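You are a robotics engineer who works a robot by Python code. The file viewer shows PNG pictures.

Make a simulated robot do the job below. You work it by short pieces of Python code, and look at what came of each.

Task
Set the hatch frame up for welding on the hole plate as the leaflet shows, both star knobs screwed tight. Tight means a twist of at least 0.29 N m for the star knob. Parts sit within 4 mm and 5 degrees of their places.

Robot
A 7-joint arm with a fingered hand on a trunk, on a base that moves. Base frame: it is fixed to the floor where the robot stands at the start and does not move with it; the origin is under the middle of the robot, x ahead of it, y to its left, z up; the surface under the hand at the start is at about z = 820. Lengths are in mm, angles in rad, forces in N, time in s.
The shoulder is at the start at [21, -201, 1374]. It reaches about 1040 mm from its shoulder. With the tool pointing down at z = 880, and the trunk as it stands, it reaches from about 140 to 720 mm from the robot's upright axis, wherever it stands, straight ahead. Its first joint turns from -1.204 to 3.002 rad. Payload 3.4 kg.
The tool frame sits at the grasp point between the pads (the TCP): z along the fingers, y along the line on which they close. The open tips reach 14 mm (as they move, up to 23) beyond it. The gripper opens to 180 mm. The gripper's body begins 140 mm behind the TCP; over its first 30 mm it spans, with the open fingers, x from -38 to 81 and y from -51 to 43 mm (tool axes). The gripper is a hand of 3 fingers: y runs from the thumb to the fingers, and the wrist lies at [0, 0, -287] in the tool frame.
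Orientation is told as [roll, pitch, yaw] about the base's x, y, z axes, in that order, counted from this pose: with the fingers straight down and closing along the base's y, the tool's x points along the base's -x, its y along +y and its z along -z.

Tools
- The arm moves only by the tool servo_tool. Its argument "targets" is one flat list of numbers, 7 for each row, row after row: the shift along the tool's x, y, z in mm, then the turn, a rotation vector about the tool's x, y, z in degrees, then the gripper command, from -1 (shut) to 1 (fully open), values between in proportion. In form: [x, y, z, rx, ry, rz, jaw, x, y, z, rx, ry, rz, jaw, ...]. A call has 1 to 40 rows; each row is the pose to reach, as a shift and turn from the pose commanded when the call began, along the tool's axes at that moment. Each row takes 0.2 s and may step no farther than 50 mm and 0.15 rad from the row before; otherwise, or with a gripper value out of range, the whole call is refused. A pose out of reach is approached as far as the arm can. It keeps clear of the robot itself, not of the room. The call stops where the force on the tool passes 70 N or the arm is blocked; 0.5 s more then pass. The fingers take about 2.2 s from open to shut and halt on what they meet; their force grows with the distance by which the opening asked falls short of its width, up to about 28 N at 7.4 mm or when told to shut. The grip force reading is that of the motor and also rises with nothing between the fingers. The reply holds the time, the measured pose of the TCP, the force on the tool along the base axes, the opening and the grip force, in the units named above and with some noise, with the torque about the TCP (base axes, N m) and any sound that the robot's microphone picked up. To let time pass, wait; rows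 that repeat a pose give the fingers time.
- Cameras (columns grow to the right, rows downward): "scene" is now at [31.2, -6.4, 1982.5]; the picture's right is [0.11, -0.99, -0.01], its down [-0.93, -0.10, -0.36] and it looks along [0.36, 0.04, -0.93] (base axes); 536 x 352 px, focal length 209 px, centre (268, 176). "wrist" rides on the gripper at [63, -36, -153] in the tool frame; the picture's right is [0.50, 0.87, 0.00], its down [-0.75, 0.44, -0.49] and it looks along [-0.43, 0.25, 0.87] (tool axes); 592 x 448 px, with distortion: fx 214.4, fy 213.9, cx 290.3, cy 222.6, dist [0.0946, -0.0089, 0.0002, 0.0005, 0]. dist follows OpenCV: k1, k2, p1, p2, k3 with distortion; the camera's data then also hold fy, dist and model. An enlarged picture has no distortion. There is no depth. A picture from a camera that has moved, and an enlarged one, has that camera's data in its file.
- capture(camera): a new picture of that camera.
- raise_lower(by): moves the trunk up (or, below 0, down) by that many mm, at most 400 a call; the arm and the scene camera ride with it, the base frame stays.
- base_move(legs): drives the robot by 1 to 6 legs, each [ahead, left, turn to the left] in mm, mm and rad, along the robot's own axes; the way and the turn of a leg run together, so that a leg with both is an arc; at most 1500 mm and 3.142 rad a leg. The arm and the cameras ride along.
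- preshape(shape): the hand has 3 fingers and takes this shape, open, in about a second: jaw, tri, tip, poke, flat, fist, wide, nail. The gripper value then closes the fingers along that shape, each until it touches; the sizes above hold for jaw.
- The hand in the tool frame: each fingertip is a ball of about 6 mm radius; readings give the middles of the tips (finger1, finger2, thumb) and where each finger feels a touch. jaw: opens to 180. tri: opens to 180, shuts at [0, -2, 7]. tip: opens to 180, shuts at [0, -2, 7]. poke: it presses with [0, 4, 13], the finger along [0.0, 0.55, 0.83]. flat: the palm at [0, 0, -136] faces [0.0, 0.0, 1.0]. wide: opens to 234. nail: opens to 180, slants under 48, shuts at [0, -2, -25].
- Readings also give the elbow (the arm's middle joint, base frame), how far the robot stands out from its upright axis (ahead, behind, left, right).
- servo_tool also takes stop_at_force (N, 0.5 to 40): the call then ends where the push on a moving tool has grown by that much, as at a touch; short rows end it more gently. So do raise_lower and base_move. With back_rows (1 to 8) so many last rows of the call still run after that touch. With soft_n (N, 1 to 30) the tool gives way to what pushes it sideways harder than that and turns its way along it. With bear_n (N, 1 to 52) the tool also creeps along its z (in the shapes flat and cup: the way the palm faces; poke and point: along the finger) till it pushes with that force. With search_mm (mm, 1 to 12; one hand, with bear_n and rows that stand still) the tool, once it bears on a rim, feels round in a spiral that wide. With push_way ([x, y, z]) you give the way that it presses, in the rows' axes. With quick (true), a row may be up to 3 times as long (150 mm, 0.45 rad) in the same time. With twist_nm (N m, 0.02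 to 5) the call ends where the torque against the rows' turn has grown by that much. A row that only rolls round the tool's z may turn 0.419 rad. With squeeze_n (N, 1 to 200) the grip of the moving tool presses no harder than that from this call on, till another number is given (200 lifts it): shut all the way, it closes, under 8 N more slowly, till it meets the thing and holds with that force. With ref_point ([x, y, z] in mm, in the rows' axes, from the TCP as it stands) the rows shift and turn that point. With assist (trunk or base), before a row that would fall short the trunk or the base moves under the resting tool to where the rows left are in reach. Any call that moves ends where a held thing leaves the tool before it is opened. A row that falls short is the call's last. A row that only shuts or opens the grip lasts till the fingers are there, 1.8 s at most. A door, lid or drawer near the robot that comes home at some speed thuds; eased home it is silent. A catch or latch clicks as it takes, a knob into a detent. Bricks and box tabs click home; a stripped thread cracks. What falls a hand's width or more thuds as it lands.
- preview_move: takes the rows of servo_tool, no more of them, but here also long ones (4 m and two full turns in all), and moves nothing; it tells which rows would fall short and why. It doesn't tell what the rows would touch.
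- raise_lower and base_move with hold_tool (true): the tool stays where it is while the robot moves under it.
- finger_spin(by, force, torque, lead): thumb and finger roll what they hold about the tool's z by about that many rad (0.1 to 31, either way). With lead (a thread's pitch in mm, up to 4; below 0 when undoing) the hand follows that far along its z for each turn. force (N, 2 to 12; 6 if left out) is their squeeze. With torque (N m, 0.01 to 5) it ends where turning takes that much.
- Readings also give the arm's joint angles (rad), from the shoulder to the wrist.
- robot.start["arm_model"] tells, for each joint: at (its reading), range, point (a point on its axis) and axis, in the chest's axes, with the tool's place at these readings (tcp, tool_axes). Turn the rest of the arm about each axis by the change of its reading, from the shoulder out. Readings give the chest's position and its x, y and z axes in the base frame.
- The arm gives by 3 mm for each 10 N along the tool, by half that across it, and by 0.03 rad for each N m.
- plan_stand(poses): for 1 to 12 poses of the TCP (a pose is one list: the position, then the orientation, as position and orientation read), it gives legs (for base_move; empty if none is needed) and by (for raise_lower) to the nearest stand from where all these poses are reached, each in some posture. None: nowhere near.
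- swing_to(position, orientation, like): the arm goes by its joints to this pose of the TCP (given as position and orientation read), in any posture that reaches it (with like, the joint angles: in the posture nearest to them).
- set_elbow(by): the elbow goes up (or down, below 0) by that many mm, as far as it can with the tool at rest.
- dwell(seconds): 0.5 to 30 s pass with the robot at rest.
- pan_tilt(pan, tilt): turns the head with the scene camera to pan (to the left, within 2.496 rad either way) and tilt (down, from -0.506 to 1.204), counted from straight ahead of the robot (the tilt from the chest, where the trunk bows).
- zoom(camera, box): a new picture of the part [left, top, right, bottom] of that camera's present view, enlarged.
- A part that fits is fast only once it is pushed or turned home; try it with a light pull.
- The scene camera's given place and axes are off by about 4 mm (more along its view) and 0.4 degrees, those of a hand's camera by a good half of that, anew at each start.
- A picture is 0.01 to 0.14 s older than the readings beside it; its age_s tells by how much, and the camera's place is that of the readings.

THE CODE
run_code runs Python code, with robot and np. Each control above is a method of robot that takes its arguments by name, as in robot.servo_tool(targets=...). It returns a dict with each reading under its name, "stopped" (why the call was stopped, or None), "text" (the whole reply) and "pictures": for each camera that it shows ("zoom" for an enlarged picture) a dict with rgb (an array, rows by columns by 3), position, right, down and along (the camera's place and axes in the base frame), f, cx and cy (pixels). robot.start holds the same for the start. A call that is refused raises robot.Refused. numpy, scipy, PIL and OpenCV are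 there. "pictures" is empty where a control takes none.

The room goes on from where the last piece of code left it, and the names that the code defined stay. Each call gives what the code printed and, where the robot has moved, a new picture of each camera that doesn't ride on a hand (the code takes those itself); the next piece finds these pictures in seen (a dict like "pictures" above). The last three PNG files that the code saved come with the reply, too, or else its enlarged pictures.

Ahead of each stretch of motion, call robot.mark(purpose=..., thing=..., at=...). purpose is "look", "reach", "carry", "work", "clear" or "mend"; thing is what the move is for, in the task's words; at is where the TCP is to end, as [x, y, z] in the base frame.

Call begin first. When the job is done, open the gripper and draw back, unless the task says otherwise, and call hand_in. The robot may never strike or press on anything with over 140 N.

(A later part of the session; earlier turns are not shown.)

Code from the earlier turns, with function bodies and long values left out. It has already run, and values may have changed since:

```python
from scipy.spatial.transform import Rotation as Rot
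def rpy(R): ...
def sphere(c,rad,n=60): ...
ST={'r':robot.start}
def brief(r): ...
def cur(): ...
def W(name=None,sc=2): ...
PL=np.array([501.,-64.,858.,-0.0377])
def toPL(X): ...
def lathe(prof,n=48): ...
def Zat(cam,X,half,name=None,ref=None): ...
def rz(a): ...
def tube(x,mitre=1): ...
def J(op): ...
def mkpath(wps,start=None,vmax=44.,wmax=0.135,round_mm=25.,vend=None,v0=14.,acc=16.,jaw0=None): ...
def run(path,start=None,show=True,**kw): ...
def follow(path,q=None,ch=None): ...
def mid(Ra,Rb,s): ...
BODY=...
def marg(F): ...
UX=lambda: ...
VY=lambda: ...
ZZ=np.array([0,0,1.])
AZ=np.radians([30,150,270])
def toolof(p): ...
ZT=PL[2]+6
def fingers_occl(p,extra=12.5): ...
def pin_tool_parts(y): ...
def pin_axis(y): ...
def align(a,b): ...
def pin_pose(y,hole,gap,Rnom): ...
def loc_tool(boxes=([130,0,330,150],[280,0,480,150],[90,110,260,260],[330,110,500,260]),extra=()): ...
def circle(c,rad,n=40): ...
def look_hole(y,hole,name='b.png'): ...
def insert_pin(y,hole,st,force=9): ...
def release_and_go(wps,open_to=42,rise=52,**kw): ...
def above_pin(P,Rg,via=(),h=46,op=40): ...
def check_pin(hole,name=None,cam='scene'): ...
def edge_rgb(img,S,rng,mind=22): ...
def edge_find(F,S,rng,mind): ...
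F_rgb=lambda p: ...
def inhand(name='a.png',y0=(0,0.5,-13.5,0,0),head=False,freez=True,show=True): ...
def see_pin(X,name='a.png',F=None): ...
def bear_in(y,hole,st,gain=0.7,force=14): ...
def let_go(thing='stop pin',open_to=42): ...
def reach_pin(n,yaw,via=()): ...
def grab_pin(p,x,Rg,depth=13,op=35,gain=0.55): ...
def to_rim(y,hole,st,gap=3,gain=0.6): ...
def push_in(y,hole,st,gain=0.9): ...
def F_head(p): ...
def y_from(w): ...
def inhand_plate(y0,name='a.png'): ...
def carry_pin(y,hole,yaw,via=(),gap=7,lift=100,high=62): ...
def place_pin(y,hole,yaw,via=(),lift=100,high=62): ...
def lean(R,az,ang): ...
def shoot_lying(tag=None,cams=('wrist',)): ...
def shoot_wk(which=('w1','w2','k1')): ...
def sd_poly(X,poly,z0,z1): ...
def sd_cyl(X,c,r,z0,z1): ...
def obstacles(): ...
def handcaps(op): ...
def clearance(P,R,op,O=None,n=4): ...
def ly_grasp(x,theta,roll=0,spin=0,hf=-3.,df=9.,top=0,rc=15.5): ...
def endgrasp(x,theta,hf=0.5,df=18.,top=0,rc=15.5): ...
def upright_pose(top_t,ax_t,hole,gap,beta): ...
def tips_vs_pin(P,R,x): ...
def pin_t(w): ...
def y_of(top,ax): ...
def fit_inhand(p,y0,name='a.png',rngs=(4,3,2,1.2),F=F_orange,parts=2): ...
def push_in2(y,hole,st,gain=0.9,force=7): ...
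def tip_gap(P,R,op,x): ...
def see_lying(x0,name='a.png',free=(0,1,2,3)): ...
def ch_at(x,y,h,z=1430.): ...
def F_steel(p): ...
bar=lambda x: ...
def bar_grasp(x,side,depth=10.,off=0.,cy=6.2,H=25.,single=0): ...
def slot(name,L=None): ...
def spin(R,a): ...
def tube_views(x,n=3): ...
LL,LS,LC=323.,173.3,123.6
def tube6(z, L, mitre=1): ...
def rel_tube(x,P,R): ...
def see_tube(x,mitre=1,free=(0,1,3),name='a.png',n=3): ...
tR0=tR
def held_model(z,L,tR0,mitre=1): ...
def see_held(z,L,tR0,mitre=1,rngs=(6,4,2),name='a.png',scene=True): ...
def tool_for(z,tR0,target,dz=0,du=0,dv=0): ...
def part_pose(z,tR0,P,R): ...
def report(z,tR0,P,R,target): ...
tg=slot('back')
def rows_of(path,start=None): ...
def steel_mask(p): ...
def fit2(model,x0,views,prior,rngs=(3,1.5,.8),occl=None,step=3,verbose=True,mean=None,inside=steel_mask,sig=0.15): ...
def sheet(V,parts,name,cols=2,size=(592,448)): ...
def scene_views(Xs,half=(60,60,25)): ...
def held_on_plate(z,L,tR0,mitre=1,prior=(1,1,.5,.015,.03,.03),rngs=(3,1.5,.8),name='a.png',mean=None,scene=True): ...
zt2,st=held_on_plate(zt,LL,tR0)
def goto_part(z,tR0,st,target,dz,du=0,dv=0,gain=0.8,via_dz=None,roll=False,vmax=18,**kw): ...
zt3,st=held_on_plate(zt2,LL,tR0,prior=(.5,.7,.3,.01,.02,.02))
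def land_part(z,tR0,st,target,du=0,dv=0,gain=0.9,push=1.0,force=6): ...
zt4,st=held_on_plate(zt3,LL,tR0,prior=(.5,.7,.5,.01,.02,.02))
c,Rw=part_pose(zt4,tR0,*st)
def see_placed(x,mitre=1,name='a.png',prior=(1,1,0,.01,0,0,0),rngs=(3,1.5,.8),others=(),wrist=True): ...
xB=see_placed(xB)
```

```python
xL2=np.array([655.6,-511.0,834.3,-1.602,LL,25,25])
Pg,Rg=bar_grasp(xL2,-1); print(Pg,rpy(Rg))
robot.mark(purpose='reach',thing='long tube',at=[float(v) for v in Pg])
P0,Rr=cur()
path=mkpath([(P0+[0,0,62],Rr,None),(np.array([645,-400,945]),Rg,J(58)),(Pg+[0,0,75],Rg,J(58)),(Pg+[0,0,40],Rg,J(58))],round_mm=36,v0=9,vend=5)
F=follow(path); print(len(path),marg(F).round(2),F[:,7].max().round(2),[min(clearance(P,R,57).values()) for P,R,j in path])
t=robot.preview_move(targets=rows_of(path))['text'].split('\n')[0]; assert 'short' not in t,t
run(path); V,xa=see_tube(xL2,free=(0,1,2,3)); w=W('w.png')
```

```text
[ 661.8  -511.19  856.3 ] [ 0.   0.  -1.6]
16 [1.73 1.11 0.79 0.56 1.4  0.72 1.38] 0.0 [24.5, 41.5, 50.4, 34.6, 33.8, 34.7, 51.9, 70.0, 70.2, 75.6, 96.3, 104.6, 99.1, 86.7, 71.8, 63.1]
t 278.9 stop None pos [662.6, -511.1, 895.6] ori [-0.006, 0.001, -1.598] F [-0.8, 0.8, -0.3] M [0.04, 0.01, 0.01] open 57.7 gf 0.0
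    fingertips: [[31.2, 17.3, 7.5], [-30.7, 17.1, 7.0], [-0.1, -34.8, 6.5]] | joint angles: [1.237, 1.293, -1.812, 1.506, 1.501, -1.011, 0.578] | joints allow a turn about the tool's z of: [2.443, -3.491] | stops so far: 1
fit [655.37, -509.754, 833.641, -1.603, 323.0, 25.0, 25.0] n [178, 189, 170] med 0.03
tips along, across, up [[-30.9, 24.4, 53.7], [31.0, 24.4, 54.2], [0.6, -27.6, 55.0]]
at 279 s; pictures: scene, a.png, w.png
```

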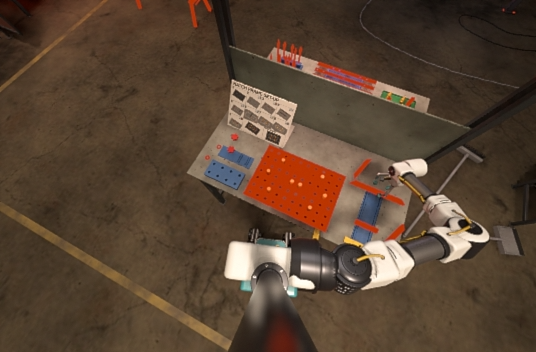

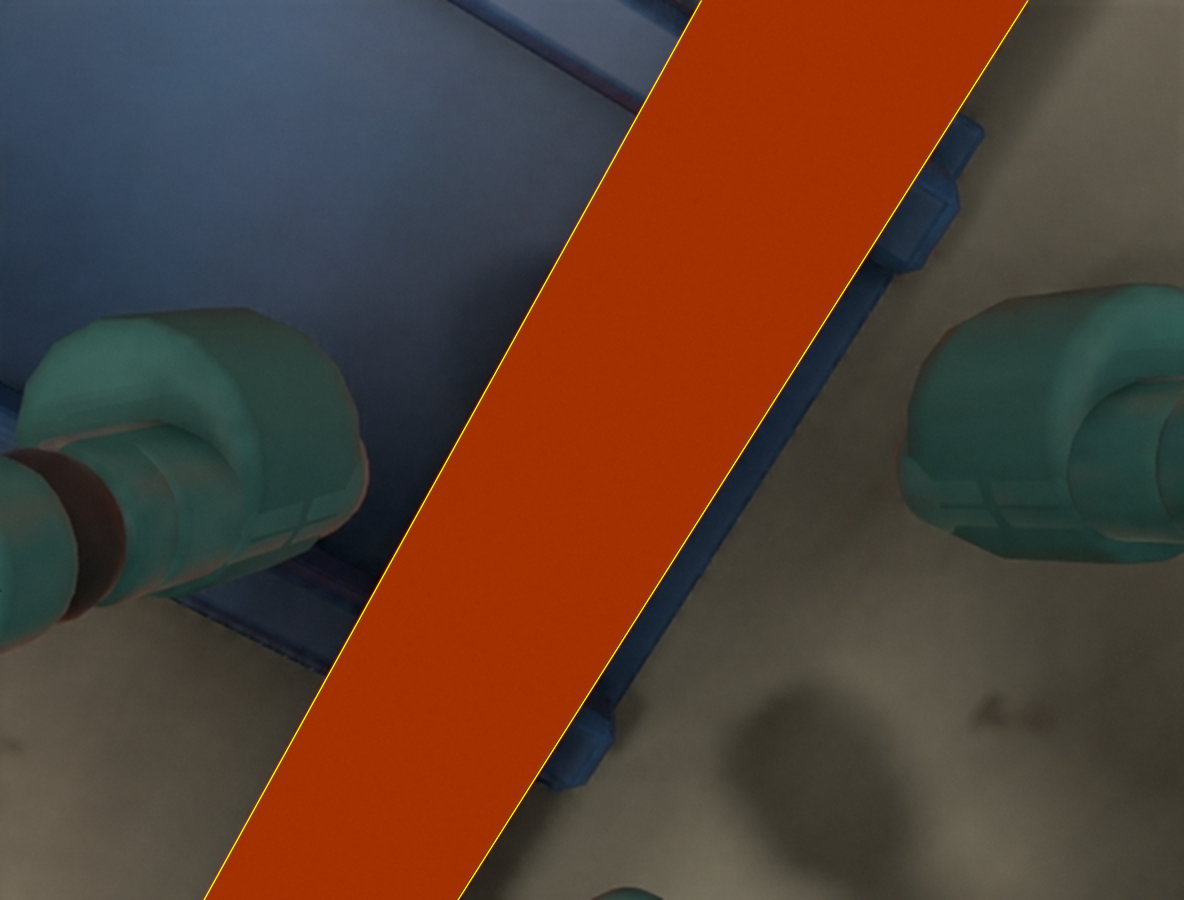

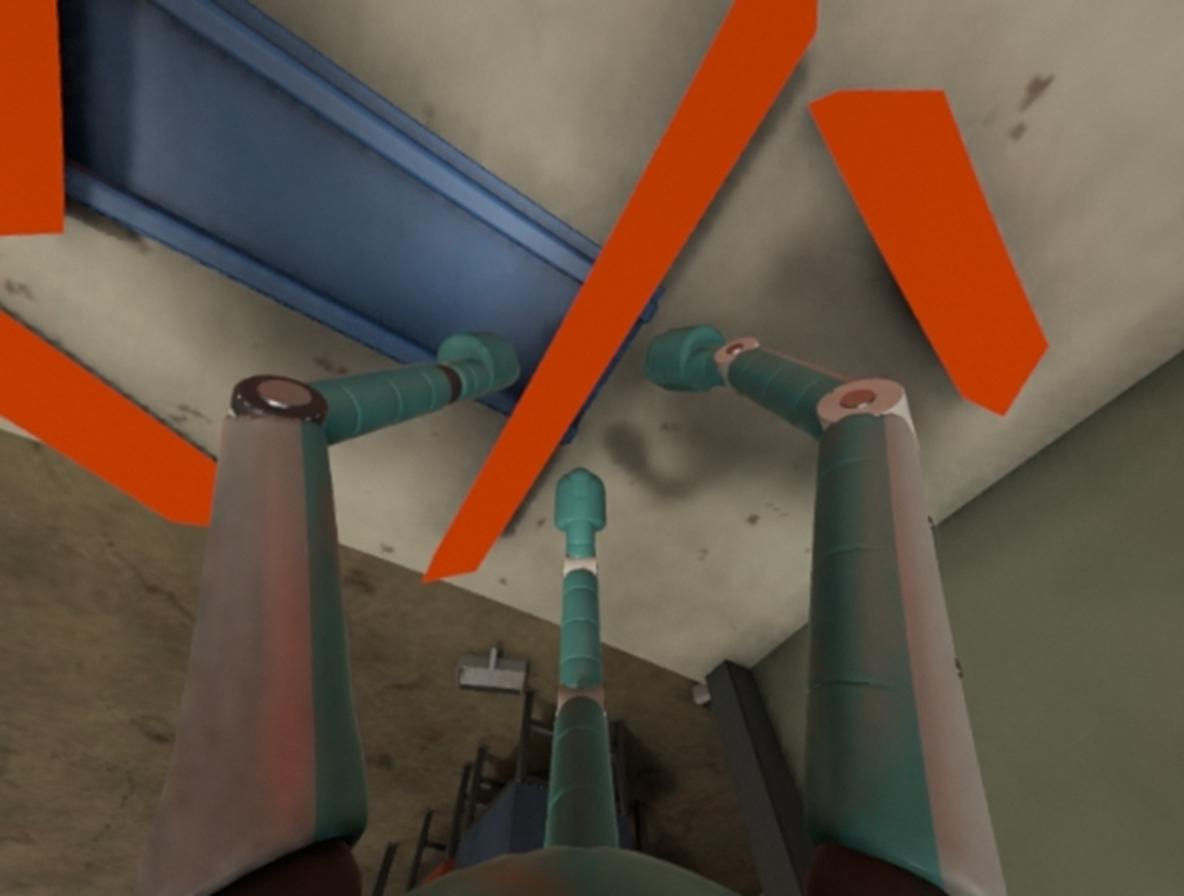

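```python
st=toolof(V[1]); Pg,Rg=bar_grasp(xa,-1,depth=11.5,cy=5.3); Pt=Pg.copy(); Pt[:2]=st[0][:2]+0.7*(Pg-st[0])[:2]
path=mkpath([(Pt+[0,0,20],Rg,J(57)),(Pt,Rg,J(54))],start=st,vmax=18,v0=8,vend=4,round_mm=10)
run(path+[path[-1],(Pt,Rg,J(23)),(Pt,Rg,J(23)),(Pt,Rg,J(23))],start=st,squeeze_n=24)
V,xc=see_tube(xa,free=(0,1,2,3))
```

```text
t 282.7 stop None pos [662.4, -510.2, 853.1] ori [0.002, 0.003, -1.599] F [-0.2, 0.7, 0.1] M [-0.01, -0.03, 0.0] open 30.5 gf 24.0
    mean force: [0.4, 0.11, 0.01] | fingertips: [[4.2, 7.5, 2.8], [-4.7, 6.9, 2.7], [0.4, -25.5, 6.0]] | touch: [[4.0, 4.3, 4.4], [-4.7, 3.8, 5.4], [-0.1, -22.9, 6.0]] | joint angles: [1.161, 1.239, -1.819, 1.433, 1.504, -0.92, 0.567] | joints allow a turn about the tool's z of: [2.443, -3.491] | stops so far: 1
fit [653.567, -509.928, 834.098, -1.611, 323.0, 25.0, 25.0] n [155, 131, 137] med 0.03
tips along, across, up [[-5.1, 16.8, 17.3], [3.8, 16.3, 17.4], [-0.9, -16.1, 14.0]]
at 283 s; pictures: scene, a.png
```

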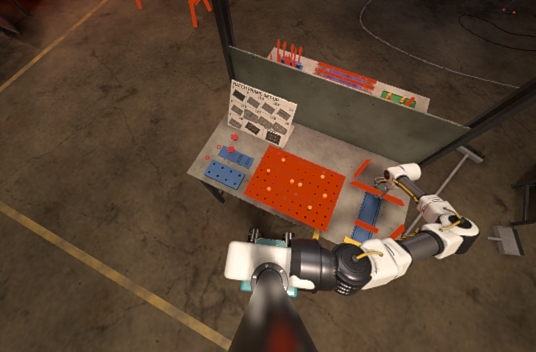

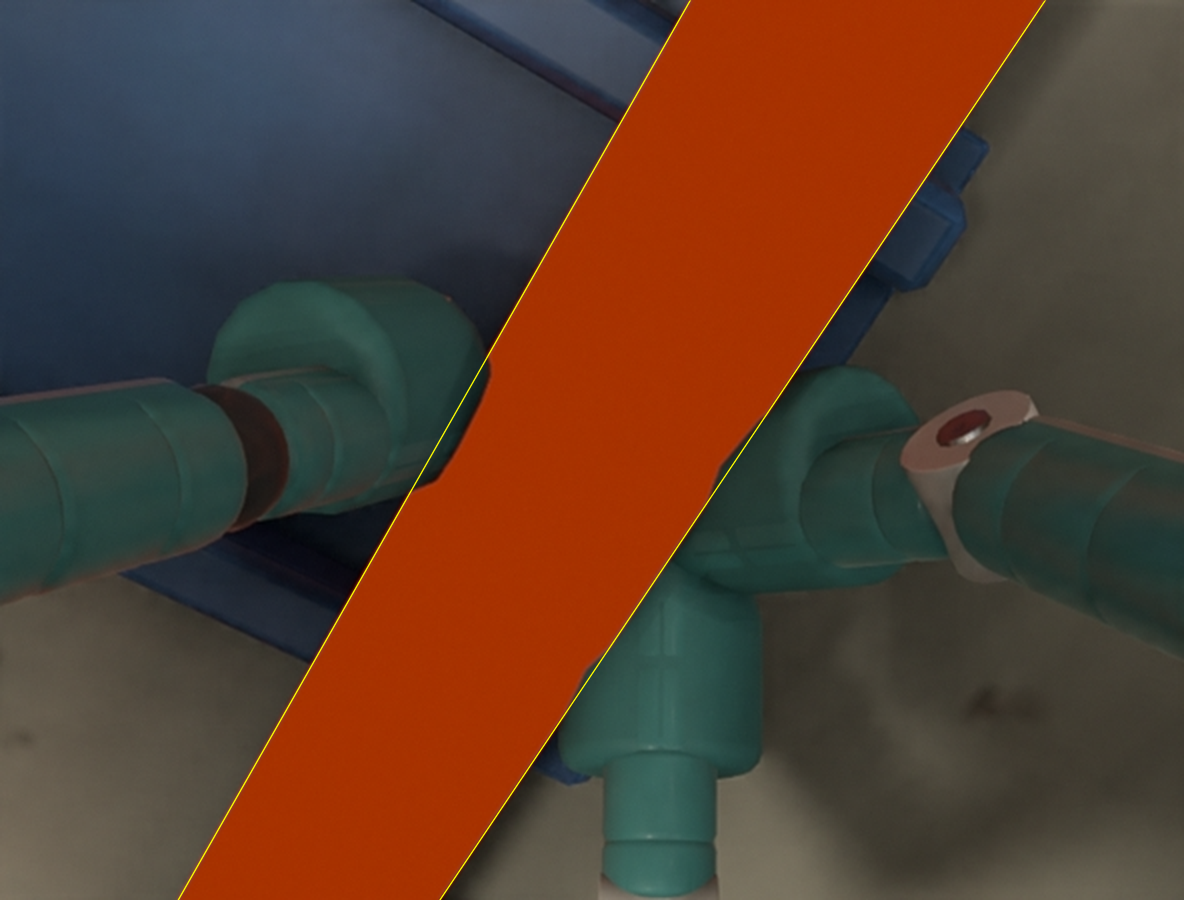

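```python
Pq,Rq=toolof(V[0]); tp,tR0=rel_tube(xc,Pq,Rq); zt=np.r_[tp,0,0,0]; print(zt)
tg=slot('front'); Pp,_=tool_for(zt,tR0,tg)
robot.mark(purpose='carry',thing='long tube',at=[float(v) for v in Pp])
P,R=cur(); run(mkpath([(P+[0,0,35],R,-1),(P+[-15,0,75],R,-1)],start=(P,R),v0=5,vend=8,vmax=20,acc=5,jaw0=-1),start=(P,R))
def held_free(z,L,tR0,mitre=1,prior=(1.5,1.5,.7,.02,.08,.05),rngs=(8,4,2,.8),name='a.png',mean=None,ss=None):
    P,R=cur(); c,Rw=part_pose(z,tR0,P,R); ex=Rw[:,0]; V=[]
    for s in ss or ((-1,-.45,.45,1) if L>200 else (-1,0,1)):
        try: V.append(Zat('wrist',c+ex*s*(L/2-22)+[0,0,12],[48,48,22]))
        except Exception as e: pass
    P,R=toolof(V[0]); m=lambda z:[held_model(z,L,tR0,mitre)@R.T+P]
    z=fit2(m,z,V,prior,rngs,occl={'wrist':fingers_occl(V[0])},mean=mean,step=4)
    if name: sheet(V,m(z),name)
    return z
zt1=held_free(zt,LL,tR0)
```

```text
[-0.77 -9.41 20.04  0.    0.    0.  ]
t 284.7 stop None pos [649.3, -509.5, 930.1] ori [0.003, 0.003, -1.599] F [0.3, 0.1, -5.1] M [0.0, -0.03, -0.02] open 30.5 gf 23.9
    fingertips: [[4.8, 6.2, 3.4], [-6.8, 6.5, 4.1], [0.4, -25.5, 6.0]] | touch: [[3.7, 3.2, 5.9], [-5.0, 2.7, 5.5], [-0.2, -22.1, 5.7]] | joint angles: [1.232, 1.375, -1.745, 1.628, 1.459, -1.066, 0.62] | joints allow a turn about the tool's z of: [2.269, -3.491] | stops so far: 1
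fit2 [-0.439, -10.045, 20.196, -0.002, -0.005, 0.009] sd [0.877, 0.051, 0.569, 0.006, 0.003, 0.001] n [191, 233, 174, 166] med 0.03
at 285 s; pictures: scene, a.png
```

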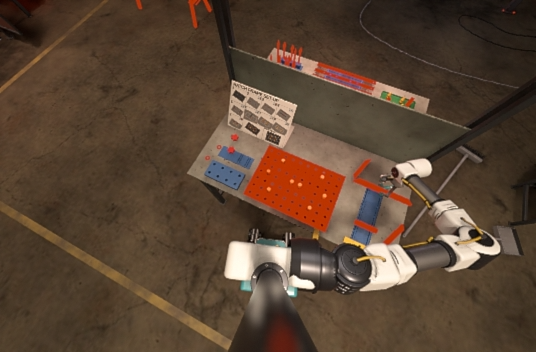

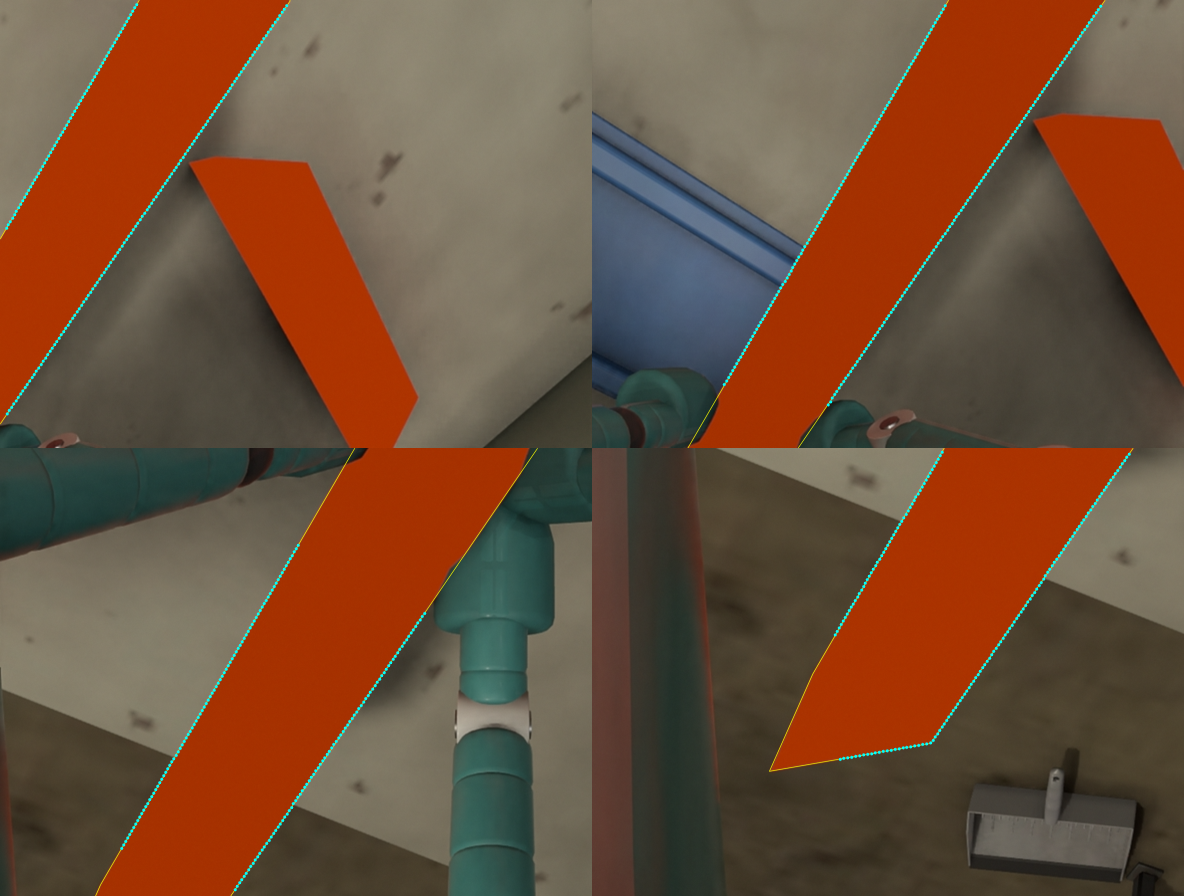

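```python
Ph,Rh=tool_for(zt1,tR0,tg,dz=56,du=6); P0,Rr=cur()
path=mkpath([(P0+[-25,25,34],Rr,None),(Ph+[18,-45,24],Rh,None),(Ph,Rh,None)],round_mm=40,v0=10,vend=4,acc=14)
F=follow(path); print(len(path),marg(F).round(2),F[:,7].max().round(2),[round(P[2]-20) for P,R,j in path])
t=robot.preview_move(targets=rows_of(path))['text'].split('\n')[0]; assert 'short' not in t,t
run(path+[path[-1]])
zt2,st=held_on_plate(zt1,LL,tR0,prior=(.8,1,.4,.012,.025,.03),rngs=(4,2,.8)); report(zt2,tR0,*st,tg)
```

```text
15 [1.75 1.13 0.86 0.21 1.41 0.54 1.16] 0.0 [922, 938, 944, 944, 944, 943, 943, 943, 943, 943, 942, 938, 929, 922, 918]
t 288.6 stop None pos [439.2, -51.7, 937.1] ori [0.0, 0.013, -1.584] F [0.4, 0.1, -4.5] M [0.0, -0.03, -0.01] open 30.5 gf 24.2
    fingertips: [[4.8, 6.2, 3.4], [-6.8, 6.5, 4.1], [0.4, -25.5, 6.0]] | touch: [[4.3, 3.3, 5.5], [-5.8, 2.8, 5.3], [-0.4, -21.7, 5.2]] | joint angles: [1.183, 0.738, -1.819, 2.257, 1.012, -1.374, 1.925] | joints allow a turn about the tool's z of: [1.571, -5.236] | stops so far: 1
located by 12 holes: shift [0.09 0.11 0.4 ] turn [ 1.2 -0.2 -1.1] mrad; rms 0.09
fit2 [0.406, -8.804, 20.336, -0.004, 0.007, -0.006] sd [0.163, 0.29, 0.37, 0.01, 0.003, 0.002] n [2, 11, 13, 7] med 0.07
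part - place: u,v,z [ 7.25  2.09 54.91] roll,pitch,yaw [-0.0001, 0.0157, 0.0134]
at 289 s; pictures: scene, a.png
```

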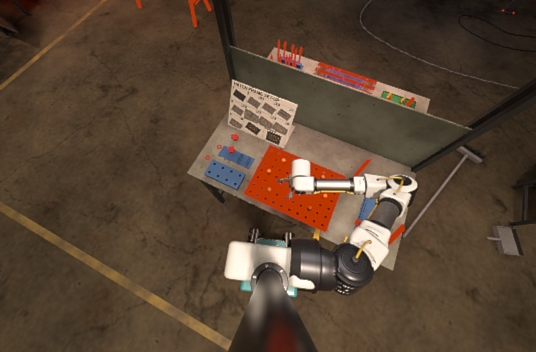

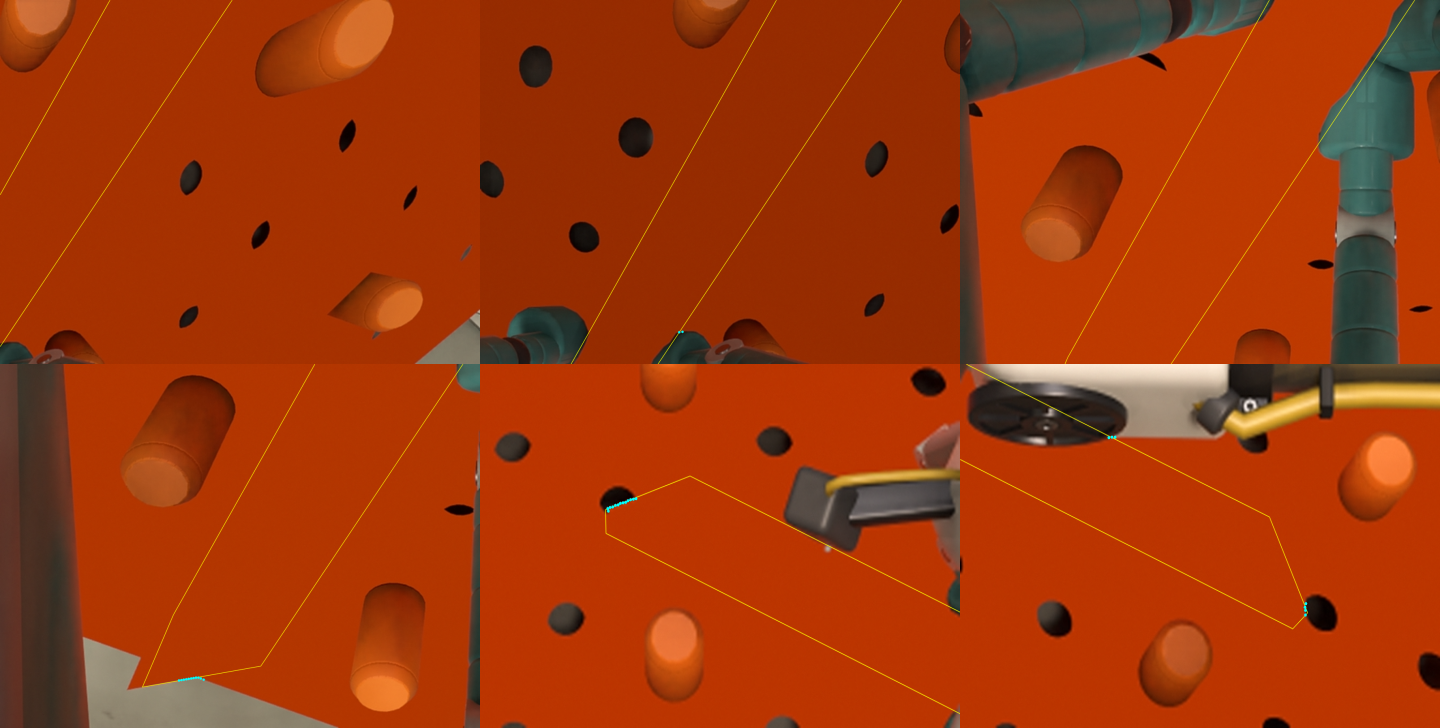

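```python
def tips_occl(p):
    P,R=toolof(p); out=[]
    for k,t in enumerate(np.array(ST['r']['fingertips'])):
        e=np.array([np.cos(AZ[k]),np.sin(AZ[k]),0]); out.append(np.concatenate([lathe([(13,-18),(13,3)],16)+t+e*5.5,sphere(t,7.5)[:80]])@R.T+P)
    return out
def held_on_plate(z,L,tR0,mitre=1,prior=(1,1,.5,.015,.03,.03),rngs=(3,1.5,.8),name='a.png',mean=None,scene=True,extra=()):
    P,R=cur(); c,Rw=part_pose(z,tR0,P,R); ex=Rw[:,0]; V=[]
    for s in (-1,-.45,.45,1) if L>200 else (-1,0,1):
        try: V.append(Zat('wrist',c+ex*s*(L/2-22)+[0,0,12],[48,48,22]))
        except Exception as e: pass
    st,ws=loc_tool()
    for v in V: v['ex']=ws[0].get('ex',np.zeros(6))
    P,R=st; oc={'wrist':tips_occl(V[0])+list(extra)}; oc['scene']=fingers_occl(V[0])+[BODY@R.T+P]+list(extra)
    if scene: V+=scene_views([c+ex*s*(L/2-45)+[0,0,12] for s in (-1,1)])
    m=lambda z:[held_model(z,L,tR0,mitre)@R.T+P]
    z=fit2(m,z,V,prior,rngs,occl=oc,mean=mean)
    if name: sheet(V,m(z),name,cols=2 if len(V)<=4 else 3,size=(592,448) if len(V)<=4 else (480,364))
    return z,st
z0=zt1.copy(); z0[5]+=0.008
zt2,st=held_on_plate(z0,LL,tR0,prior=(.8,.5,.4,.012,.025,.03),rngs=(5,2,.8),mean=zt1); report(zt2,tR0,*st,tg)
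```

```text
located by 12 holes: shift [0.09 0.1  0.4 ] turn [ 1.2 -0.2 -1.1] mrad; rms 0.09
fit2 [-1.757, -9.854, 20.062, 0.007, 0.005, 0.009] sd [0.191, 0.257, 0.364, 0.008, 0.003, 0.001] n [2, 44, 9, 8] med 0.03
part - place: u,v,z [ 6.24 -0.1  55.16] roll,pitch,yaw [-0.0104, 0.0129, -0.0023]
at 289 s; pictures: a.png
```

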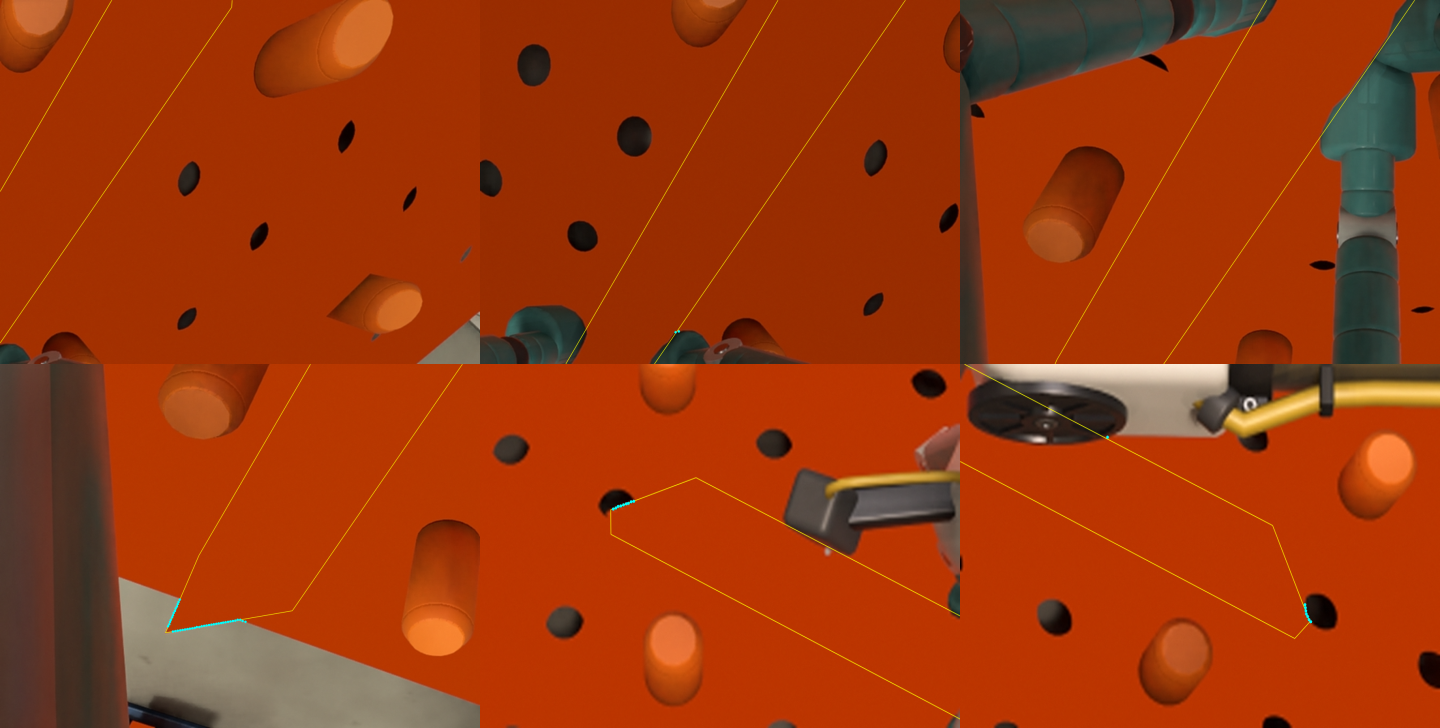

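```python
P,R=st; pts=held_model(zt2,LL,tR0)@R.T+P
Vs=scene_views([pts[1],pts[3]],half=(22,22,10))
m=lambda z:[held_model(z,LL,tR0)@R.T+P]
z_=fit2(m,zt2,Vs,(2,0,0,0,0,0.01),rngs=(2,1),step=2)
sheet(Vs,m(zt2),'a.png',size=(804,528))
```

```text
fit2 [-0.959, -9.854, 20.062, 0.007, 0.005, 0.006] sd [0.194, 0.0, 0.0, 0.0, 0.0, 0.001] n [50, 8] med 0.19
at 289 s; pictures: a.png
```

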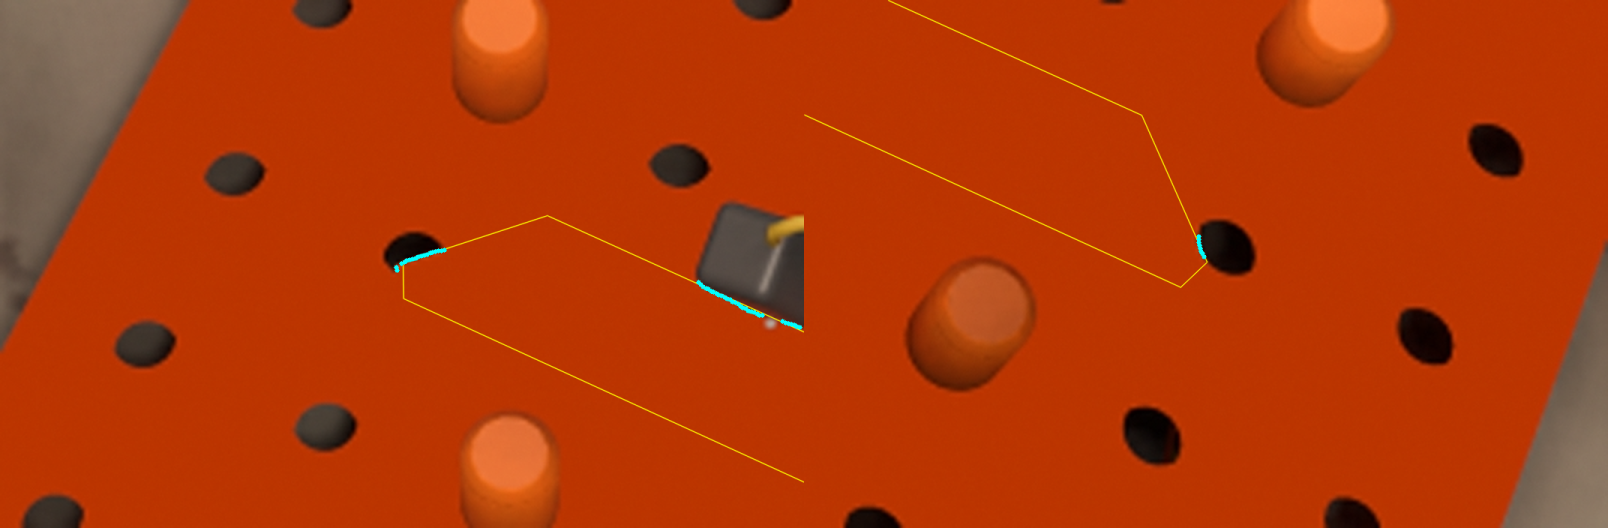

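```python
zt2[0]=-0.7; zt2[4]=0.0; zt2[5]=0.009; zt2[2]=20.3
goto_part(zt2,tR0,st,tg,dz=6,du=3.5)
zt3,st=held_on_plate(zt2,LL,tR0,prior=(.2,.6,.3,.01,.012,.015),rngs=(2.5,1.5,.8)); report(zt3,tR0,*st,tg)
```

```text
t 289.9 stop None pos [438.8, -55.0, 887.6] ori [0.007, 0.001, -1.583] F [-0.3, -0.4, -4.2] M [0.0, -0.05, 0.02] open 30.5 gf 24.2
    fingertips: [[4.8, 6.2, 3.4], [-6.8, 6.5, 4.1], [0.4, -25.5, 6.0]] | touch: [[3.5, 2.8, 6.2], [-5.1, 2.9, 5.0], [0.1, -21.9, 6.5]] | joint angles: [1.108, 0.705, -1.868, 2.164, 0.918, -1.318, 1.916] | joints allow a turn about the tool's z of: [2.443, -5.236] | stops so far: 1
located by 9 holes: shift [0.2  0.25 0.86] turn [ 0.6 -0.4 -0.7] mrad; rms 0.12
fit2 [-0.7, -9.991, 20.424, 0.003, -0.004, 0.009] sd [0.2, 0.176, 0.295, 0.007, 0.01, 0.003] n [44, 49, 3, 3, 10, 15] med 0.04
part - place: u,v,z [ 4.67 -1.97  5.21] roll,pitch,yaw [-0.0015, -0.0085, -0.0019]
at 290 s; pictures: scene, a.png
```

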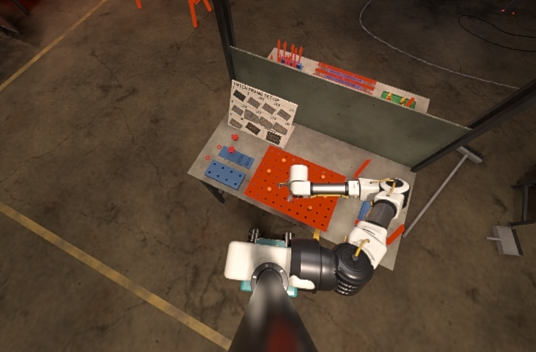

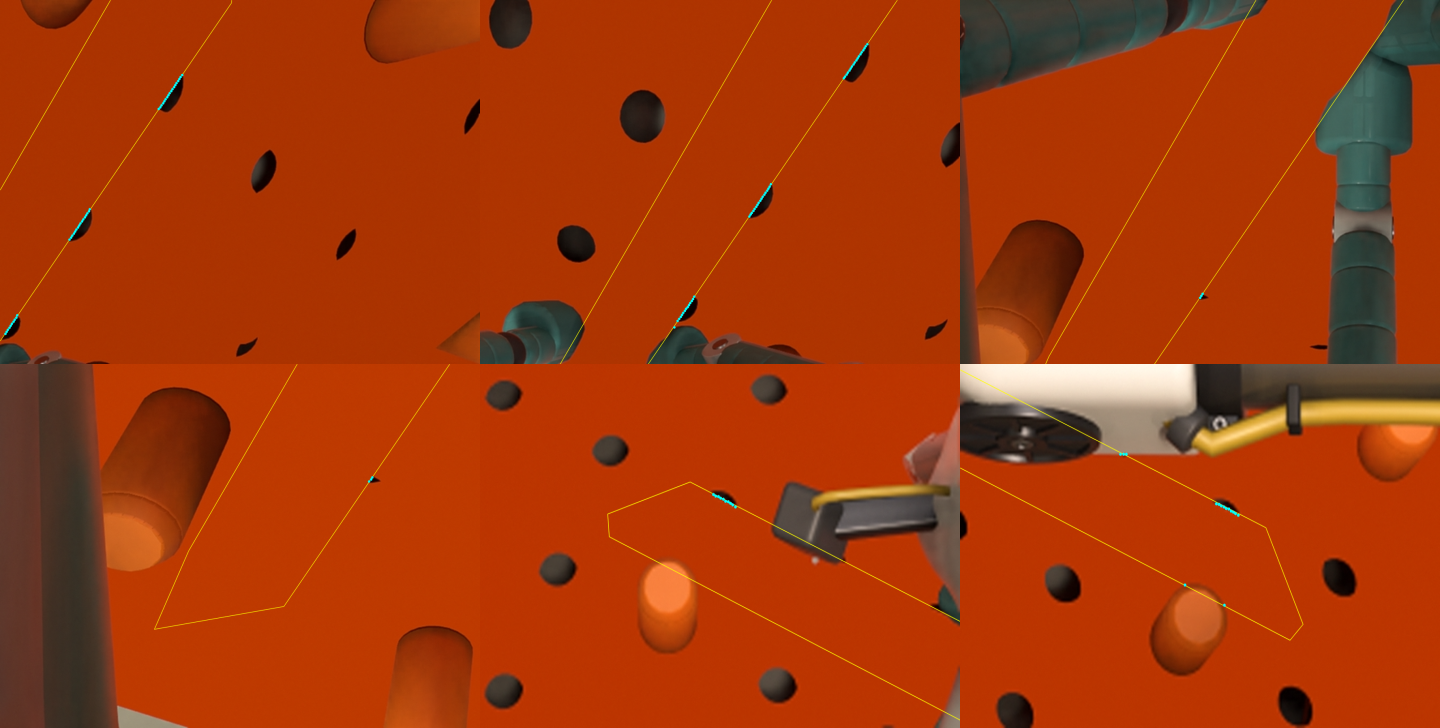

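```python
zt3[4]=0.0
land_part(zt3,tR0,st,tg,du=-1.1,push=1.3,gain=1.0)
zt4,st=held_on_plate(zt3,LL,tR0,prior=(.2,.6,.4,.01,.006,.015),rngs=(2,1.2,.8)); report(zt4,tR0,*st,tg)
```

```text
t 291.5 stop None pos [432.3, -53.3, 883.5] ori [0.009, -0.002, -1.583] F [3.5, -2.3, 0.5] M [0.02, -0.08, 0.02] open 30.5 gf 24.1
    mean force: [3.28, -2.44, -0.06] | fingertips: [[3.9, 7.0, 4.7], [-6.8, 6.5, 4.1], [0.4, -25.5, 6.0]] | touch: [[3.9, 2.2, 5.9], [-5.9, 2.9, 5.8], [0.1, -22.5, 6.4]] | joint angles: [1.094, 0.696, -1.873, 2.164, 0.897, -1.321, 1.932] | joints allow a turn about the tool's z of: [2.269, -5.236] | stops so far: 1
located by 10 holes: shift [0.13 0.12 0.28] turn [ 0.6 -0.   0.3] mrad; rms 0.2
fit2 [-0.701, -9.37, 20.503, -0.005, 0.004, 0.007] sd [0.2, 0.105, 0.374, 0.005, 0.004, 0.001] n [47, 44, 13, 18, 13, 16] med 0.05
part - place: u,v,z [-0.55 -0.45  0.33] roll,pitch,yaw [0.0113, -0.0005, 0.0006]
at 292 s; pictures: scene, a.png
```

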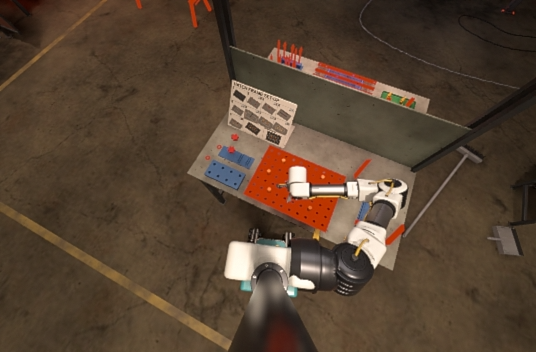

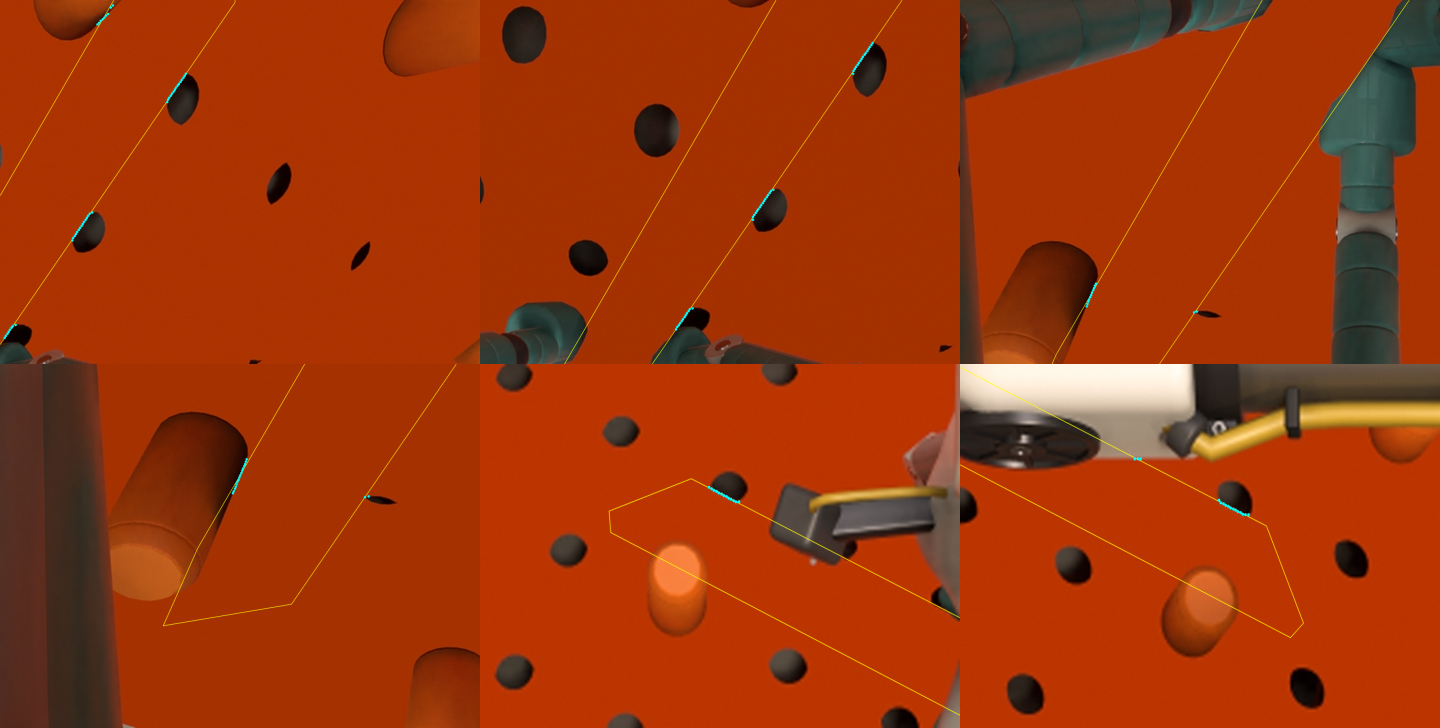

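```python
c,Rw=part_pose(zt4,tR0,*st); xF=np.r_[c[:2],ZT,np.arctan2(Rw[1,0],Rw[0,0]),LL,25,25]
let_go('long tube',open_to=57); brief(ST['r'])
xF=see_placed(xF,rngs=(4,2,.8))
```

```text
t 293.9 stop None pos [432.3, -53.6, 883.6] ori [0.003, 0.001, -1.584] F [-0.2, -0.4, 0.0] M [0.02, 0.01, -0.03] open 57.1 gf 0.1
    mean force: [0.43, -0.31, -0.45] | fingertips: [[29.8, 18.4, 7.0], [-29.7, 18.2, 6.7], [-0.6, -35.1, 6.9]] | joint angles: [1.094, 0.698, -1.871, 2.162, 0.904, -1.318, 1.927] | joints allow a turn about the tool's z of: [2.269, -5.236] | stops so far: 1
located by 10 holes: shift [ 0.61  0.07 -0.99] turn [ 0.7  0.5 -1.8] mrad; rms 0.19
fit2 [423.451, -54.359, 861.986, -1.6, 323.0, 25.0, 25.0] sd [0.04, 1.0, 0.0, 0.0, 0.0, 0.0, 0.0] n [46, 43, 26, 19, 12, 17] med 0.06
on plate: u,v [-75.69  -0.46] yaw -1.5698
at 294 s; pictures: scene, a.png
```

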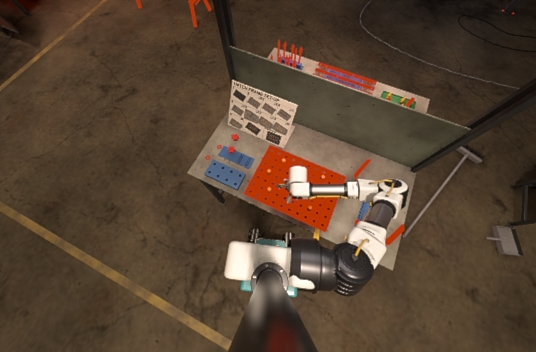

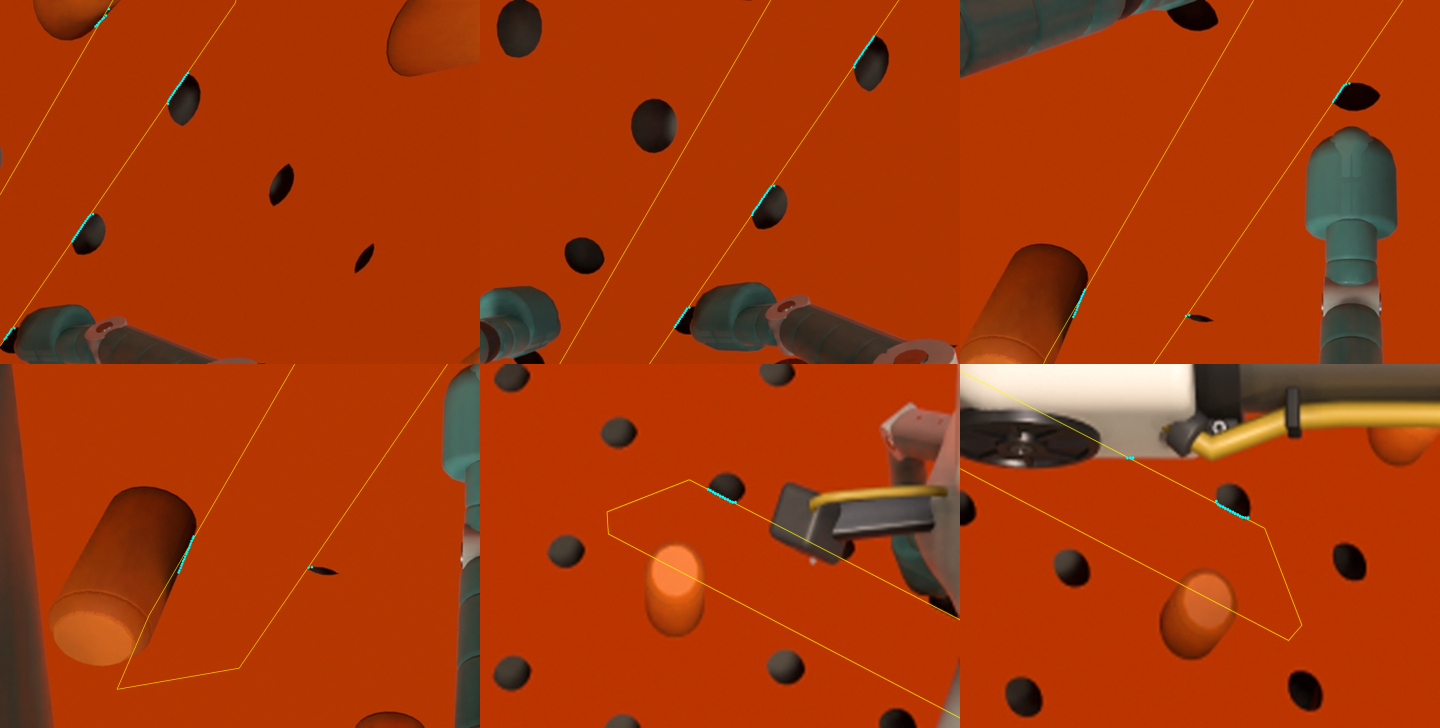

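```python
xS1=np.array([779.0,-394.0,820,-0.341,LS,25,25])
Pg,Rg=bar_grasp(xS1,-1,depth=13,off=-21,cy=9); print(Pg,rpy(Rg))
robot.mark(purpose='reach',thing='short tube',at=[float(v) for v in Pg])
P0,Rr=cur()
path=mkpath([(P0+[0,0,66],Rr,None),(np.array([690,-300,945]),mid(Rr,Rg,.85),J(60)),(Pg+[0,0,80],Rg,J(60)),(Pg+[0,0,42],Rg,J(60))],round_mm=36,v0=9,vend=5)
F=follow(path); print(len(path),marg(F).round(2),F[:,7].max().round(2),[min(clearance(P,R,57).values()) for P,R,j in path])
t=robot.preview_move(targets=rows_of(path))['text'].split('\n')[0]; assert 'short' not in t,t
run(path); V,xa=see_tube(xS1,free=(0,1,2,3)); w=W('w.png')
xB2=see_placed(xB,name='b.png',wrist=False); xF2=see_placed(xF,name=None,wrist=False)
```

```text
[ 762.22 -378.5   839.  ] [ 0.    0.   -0.34]
16 [1.74 1.13 0.73 0.24 1.4  0.61 1.09] 0.0 [24.7, 35.6, 38.5, 21.7, 24.3, 34.2, 33.6, 31.3, 42.9, 70.1, 66.7, 65.7, 64.8, 54.5, 52.6, 47.8]
t 298.4 stop None pos [764.8, -375.4, 882.5] ori [0.004, -0.004, -0.335] F [-0.3, 0.2, -0.2] M [0.02, 0.0, -0.01] open 60.1 gf 0.0
    fingertips: [[30.5, 18.3, 7.0], [-32.9, 18.3, 6.7], [0.2, -36.0, 6.9]] | joint angles: [1.271, 0.909, -1.812, 1.187, 1.566, -1.052, -0.628] | joints allow a turn about the tool's z of: [3.665, -2.269] | stops so far: 1
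fit [778.075, -394.071, 820.373, -0.34, 173.3, 25.0, 25.0] n [149, 170, 164] med 0.03
tips along, across, up [[-50.7, 30.4, 54.8], [12.7, 30.8, 55.4], [-20.0, -23.7, 54.8]]
fit2 [574.367, -58.036, 861.986, 1.542, 323.0, 25.0, 25.0] sd [0.053, 0.975, 0.0, 0.0, 0.0, 0.0, 0.0] n [46, 47] med 0.1
on plate: u,v [75.27  0.42] yaw 1.5721
fit2 [423.349, -54.356, 861.986, -1.601, 323.0, 25.0, 25.0] sd [0.051, 1.0, 0.0, 0.0, 0.0, 0.0, 0.0] n [36, 38] med 0.05
on plate: u,v [-75.79  -0.46] yaw -1.5707
at 298 s; pictures: scene, a.png, w.png, b.png
```

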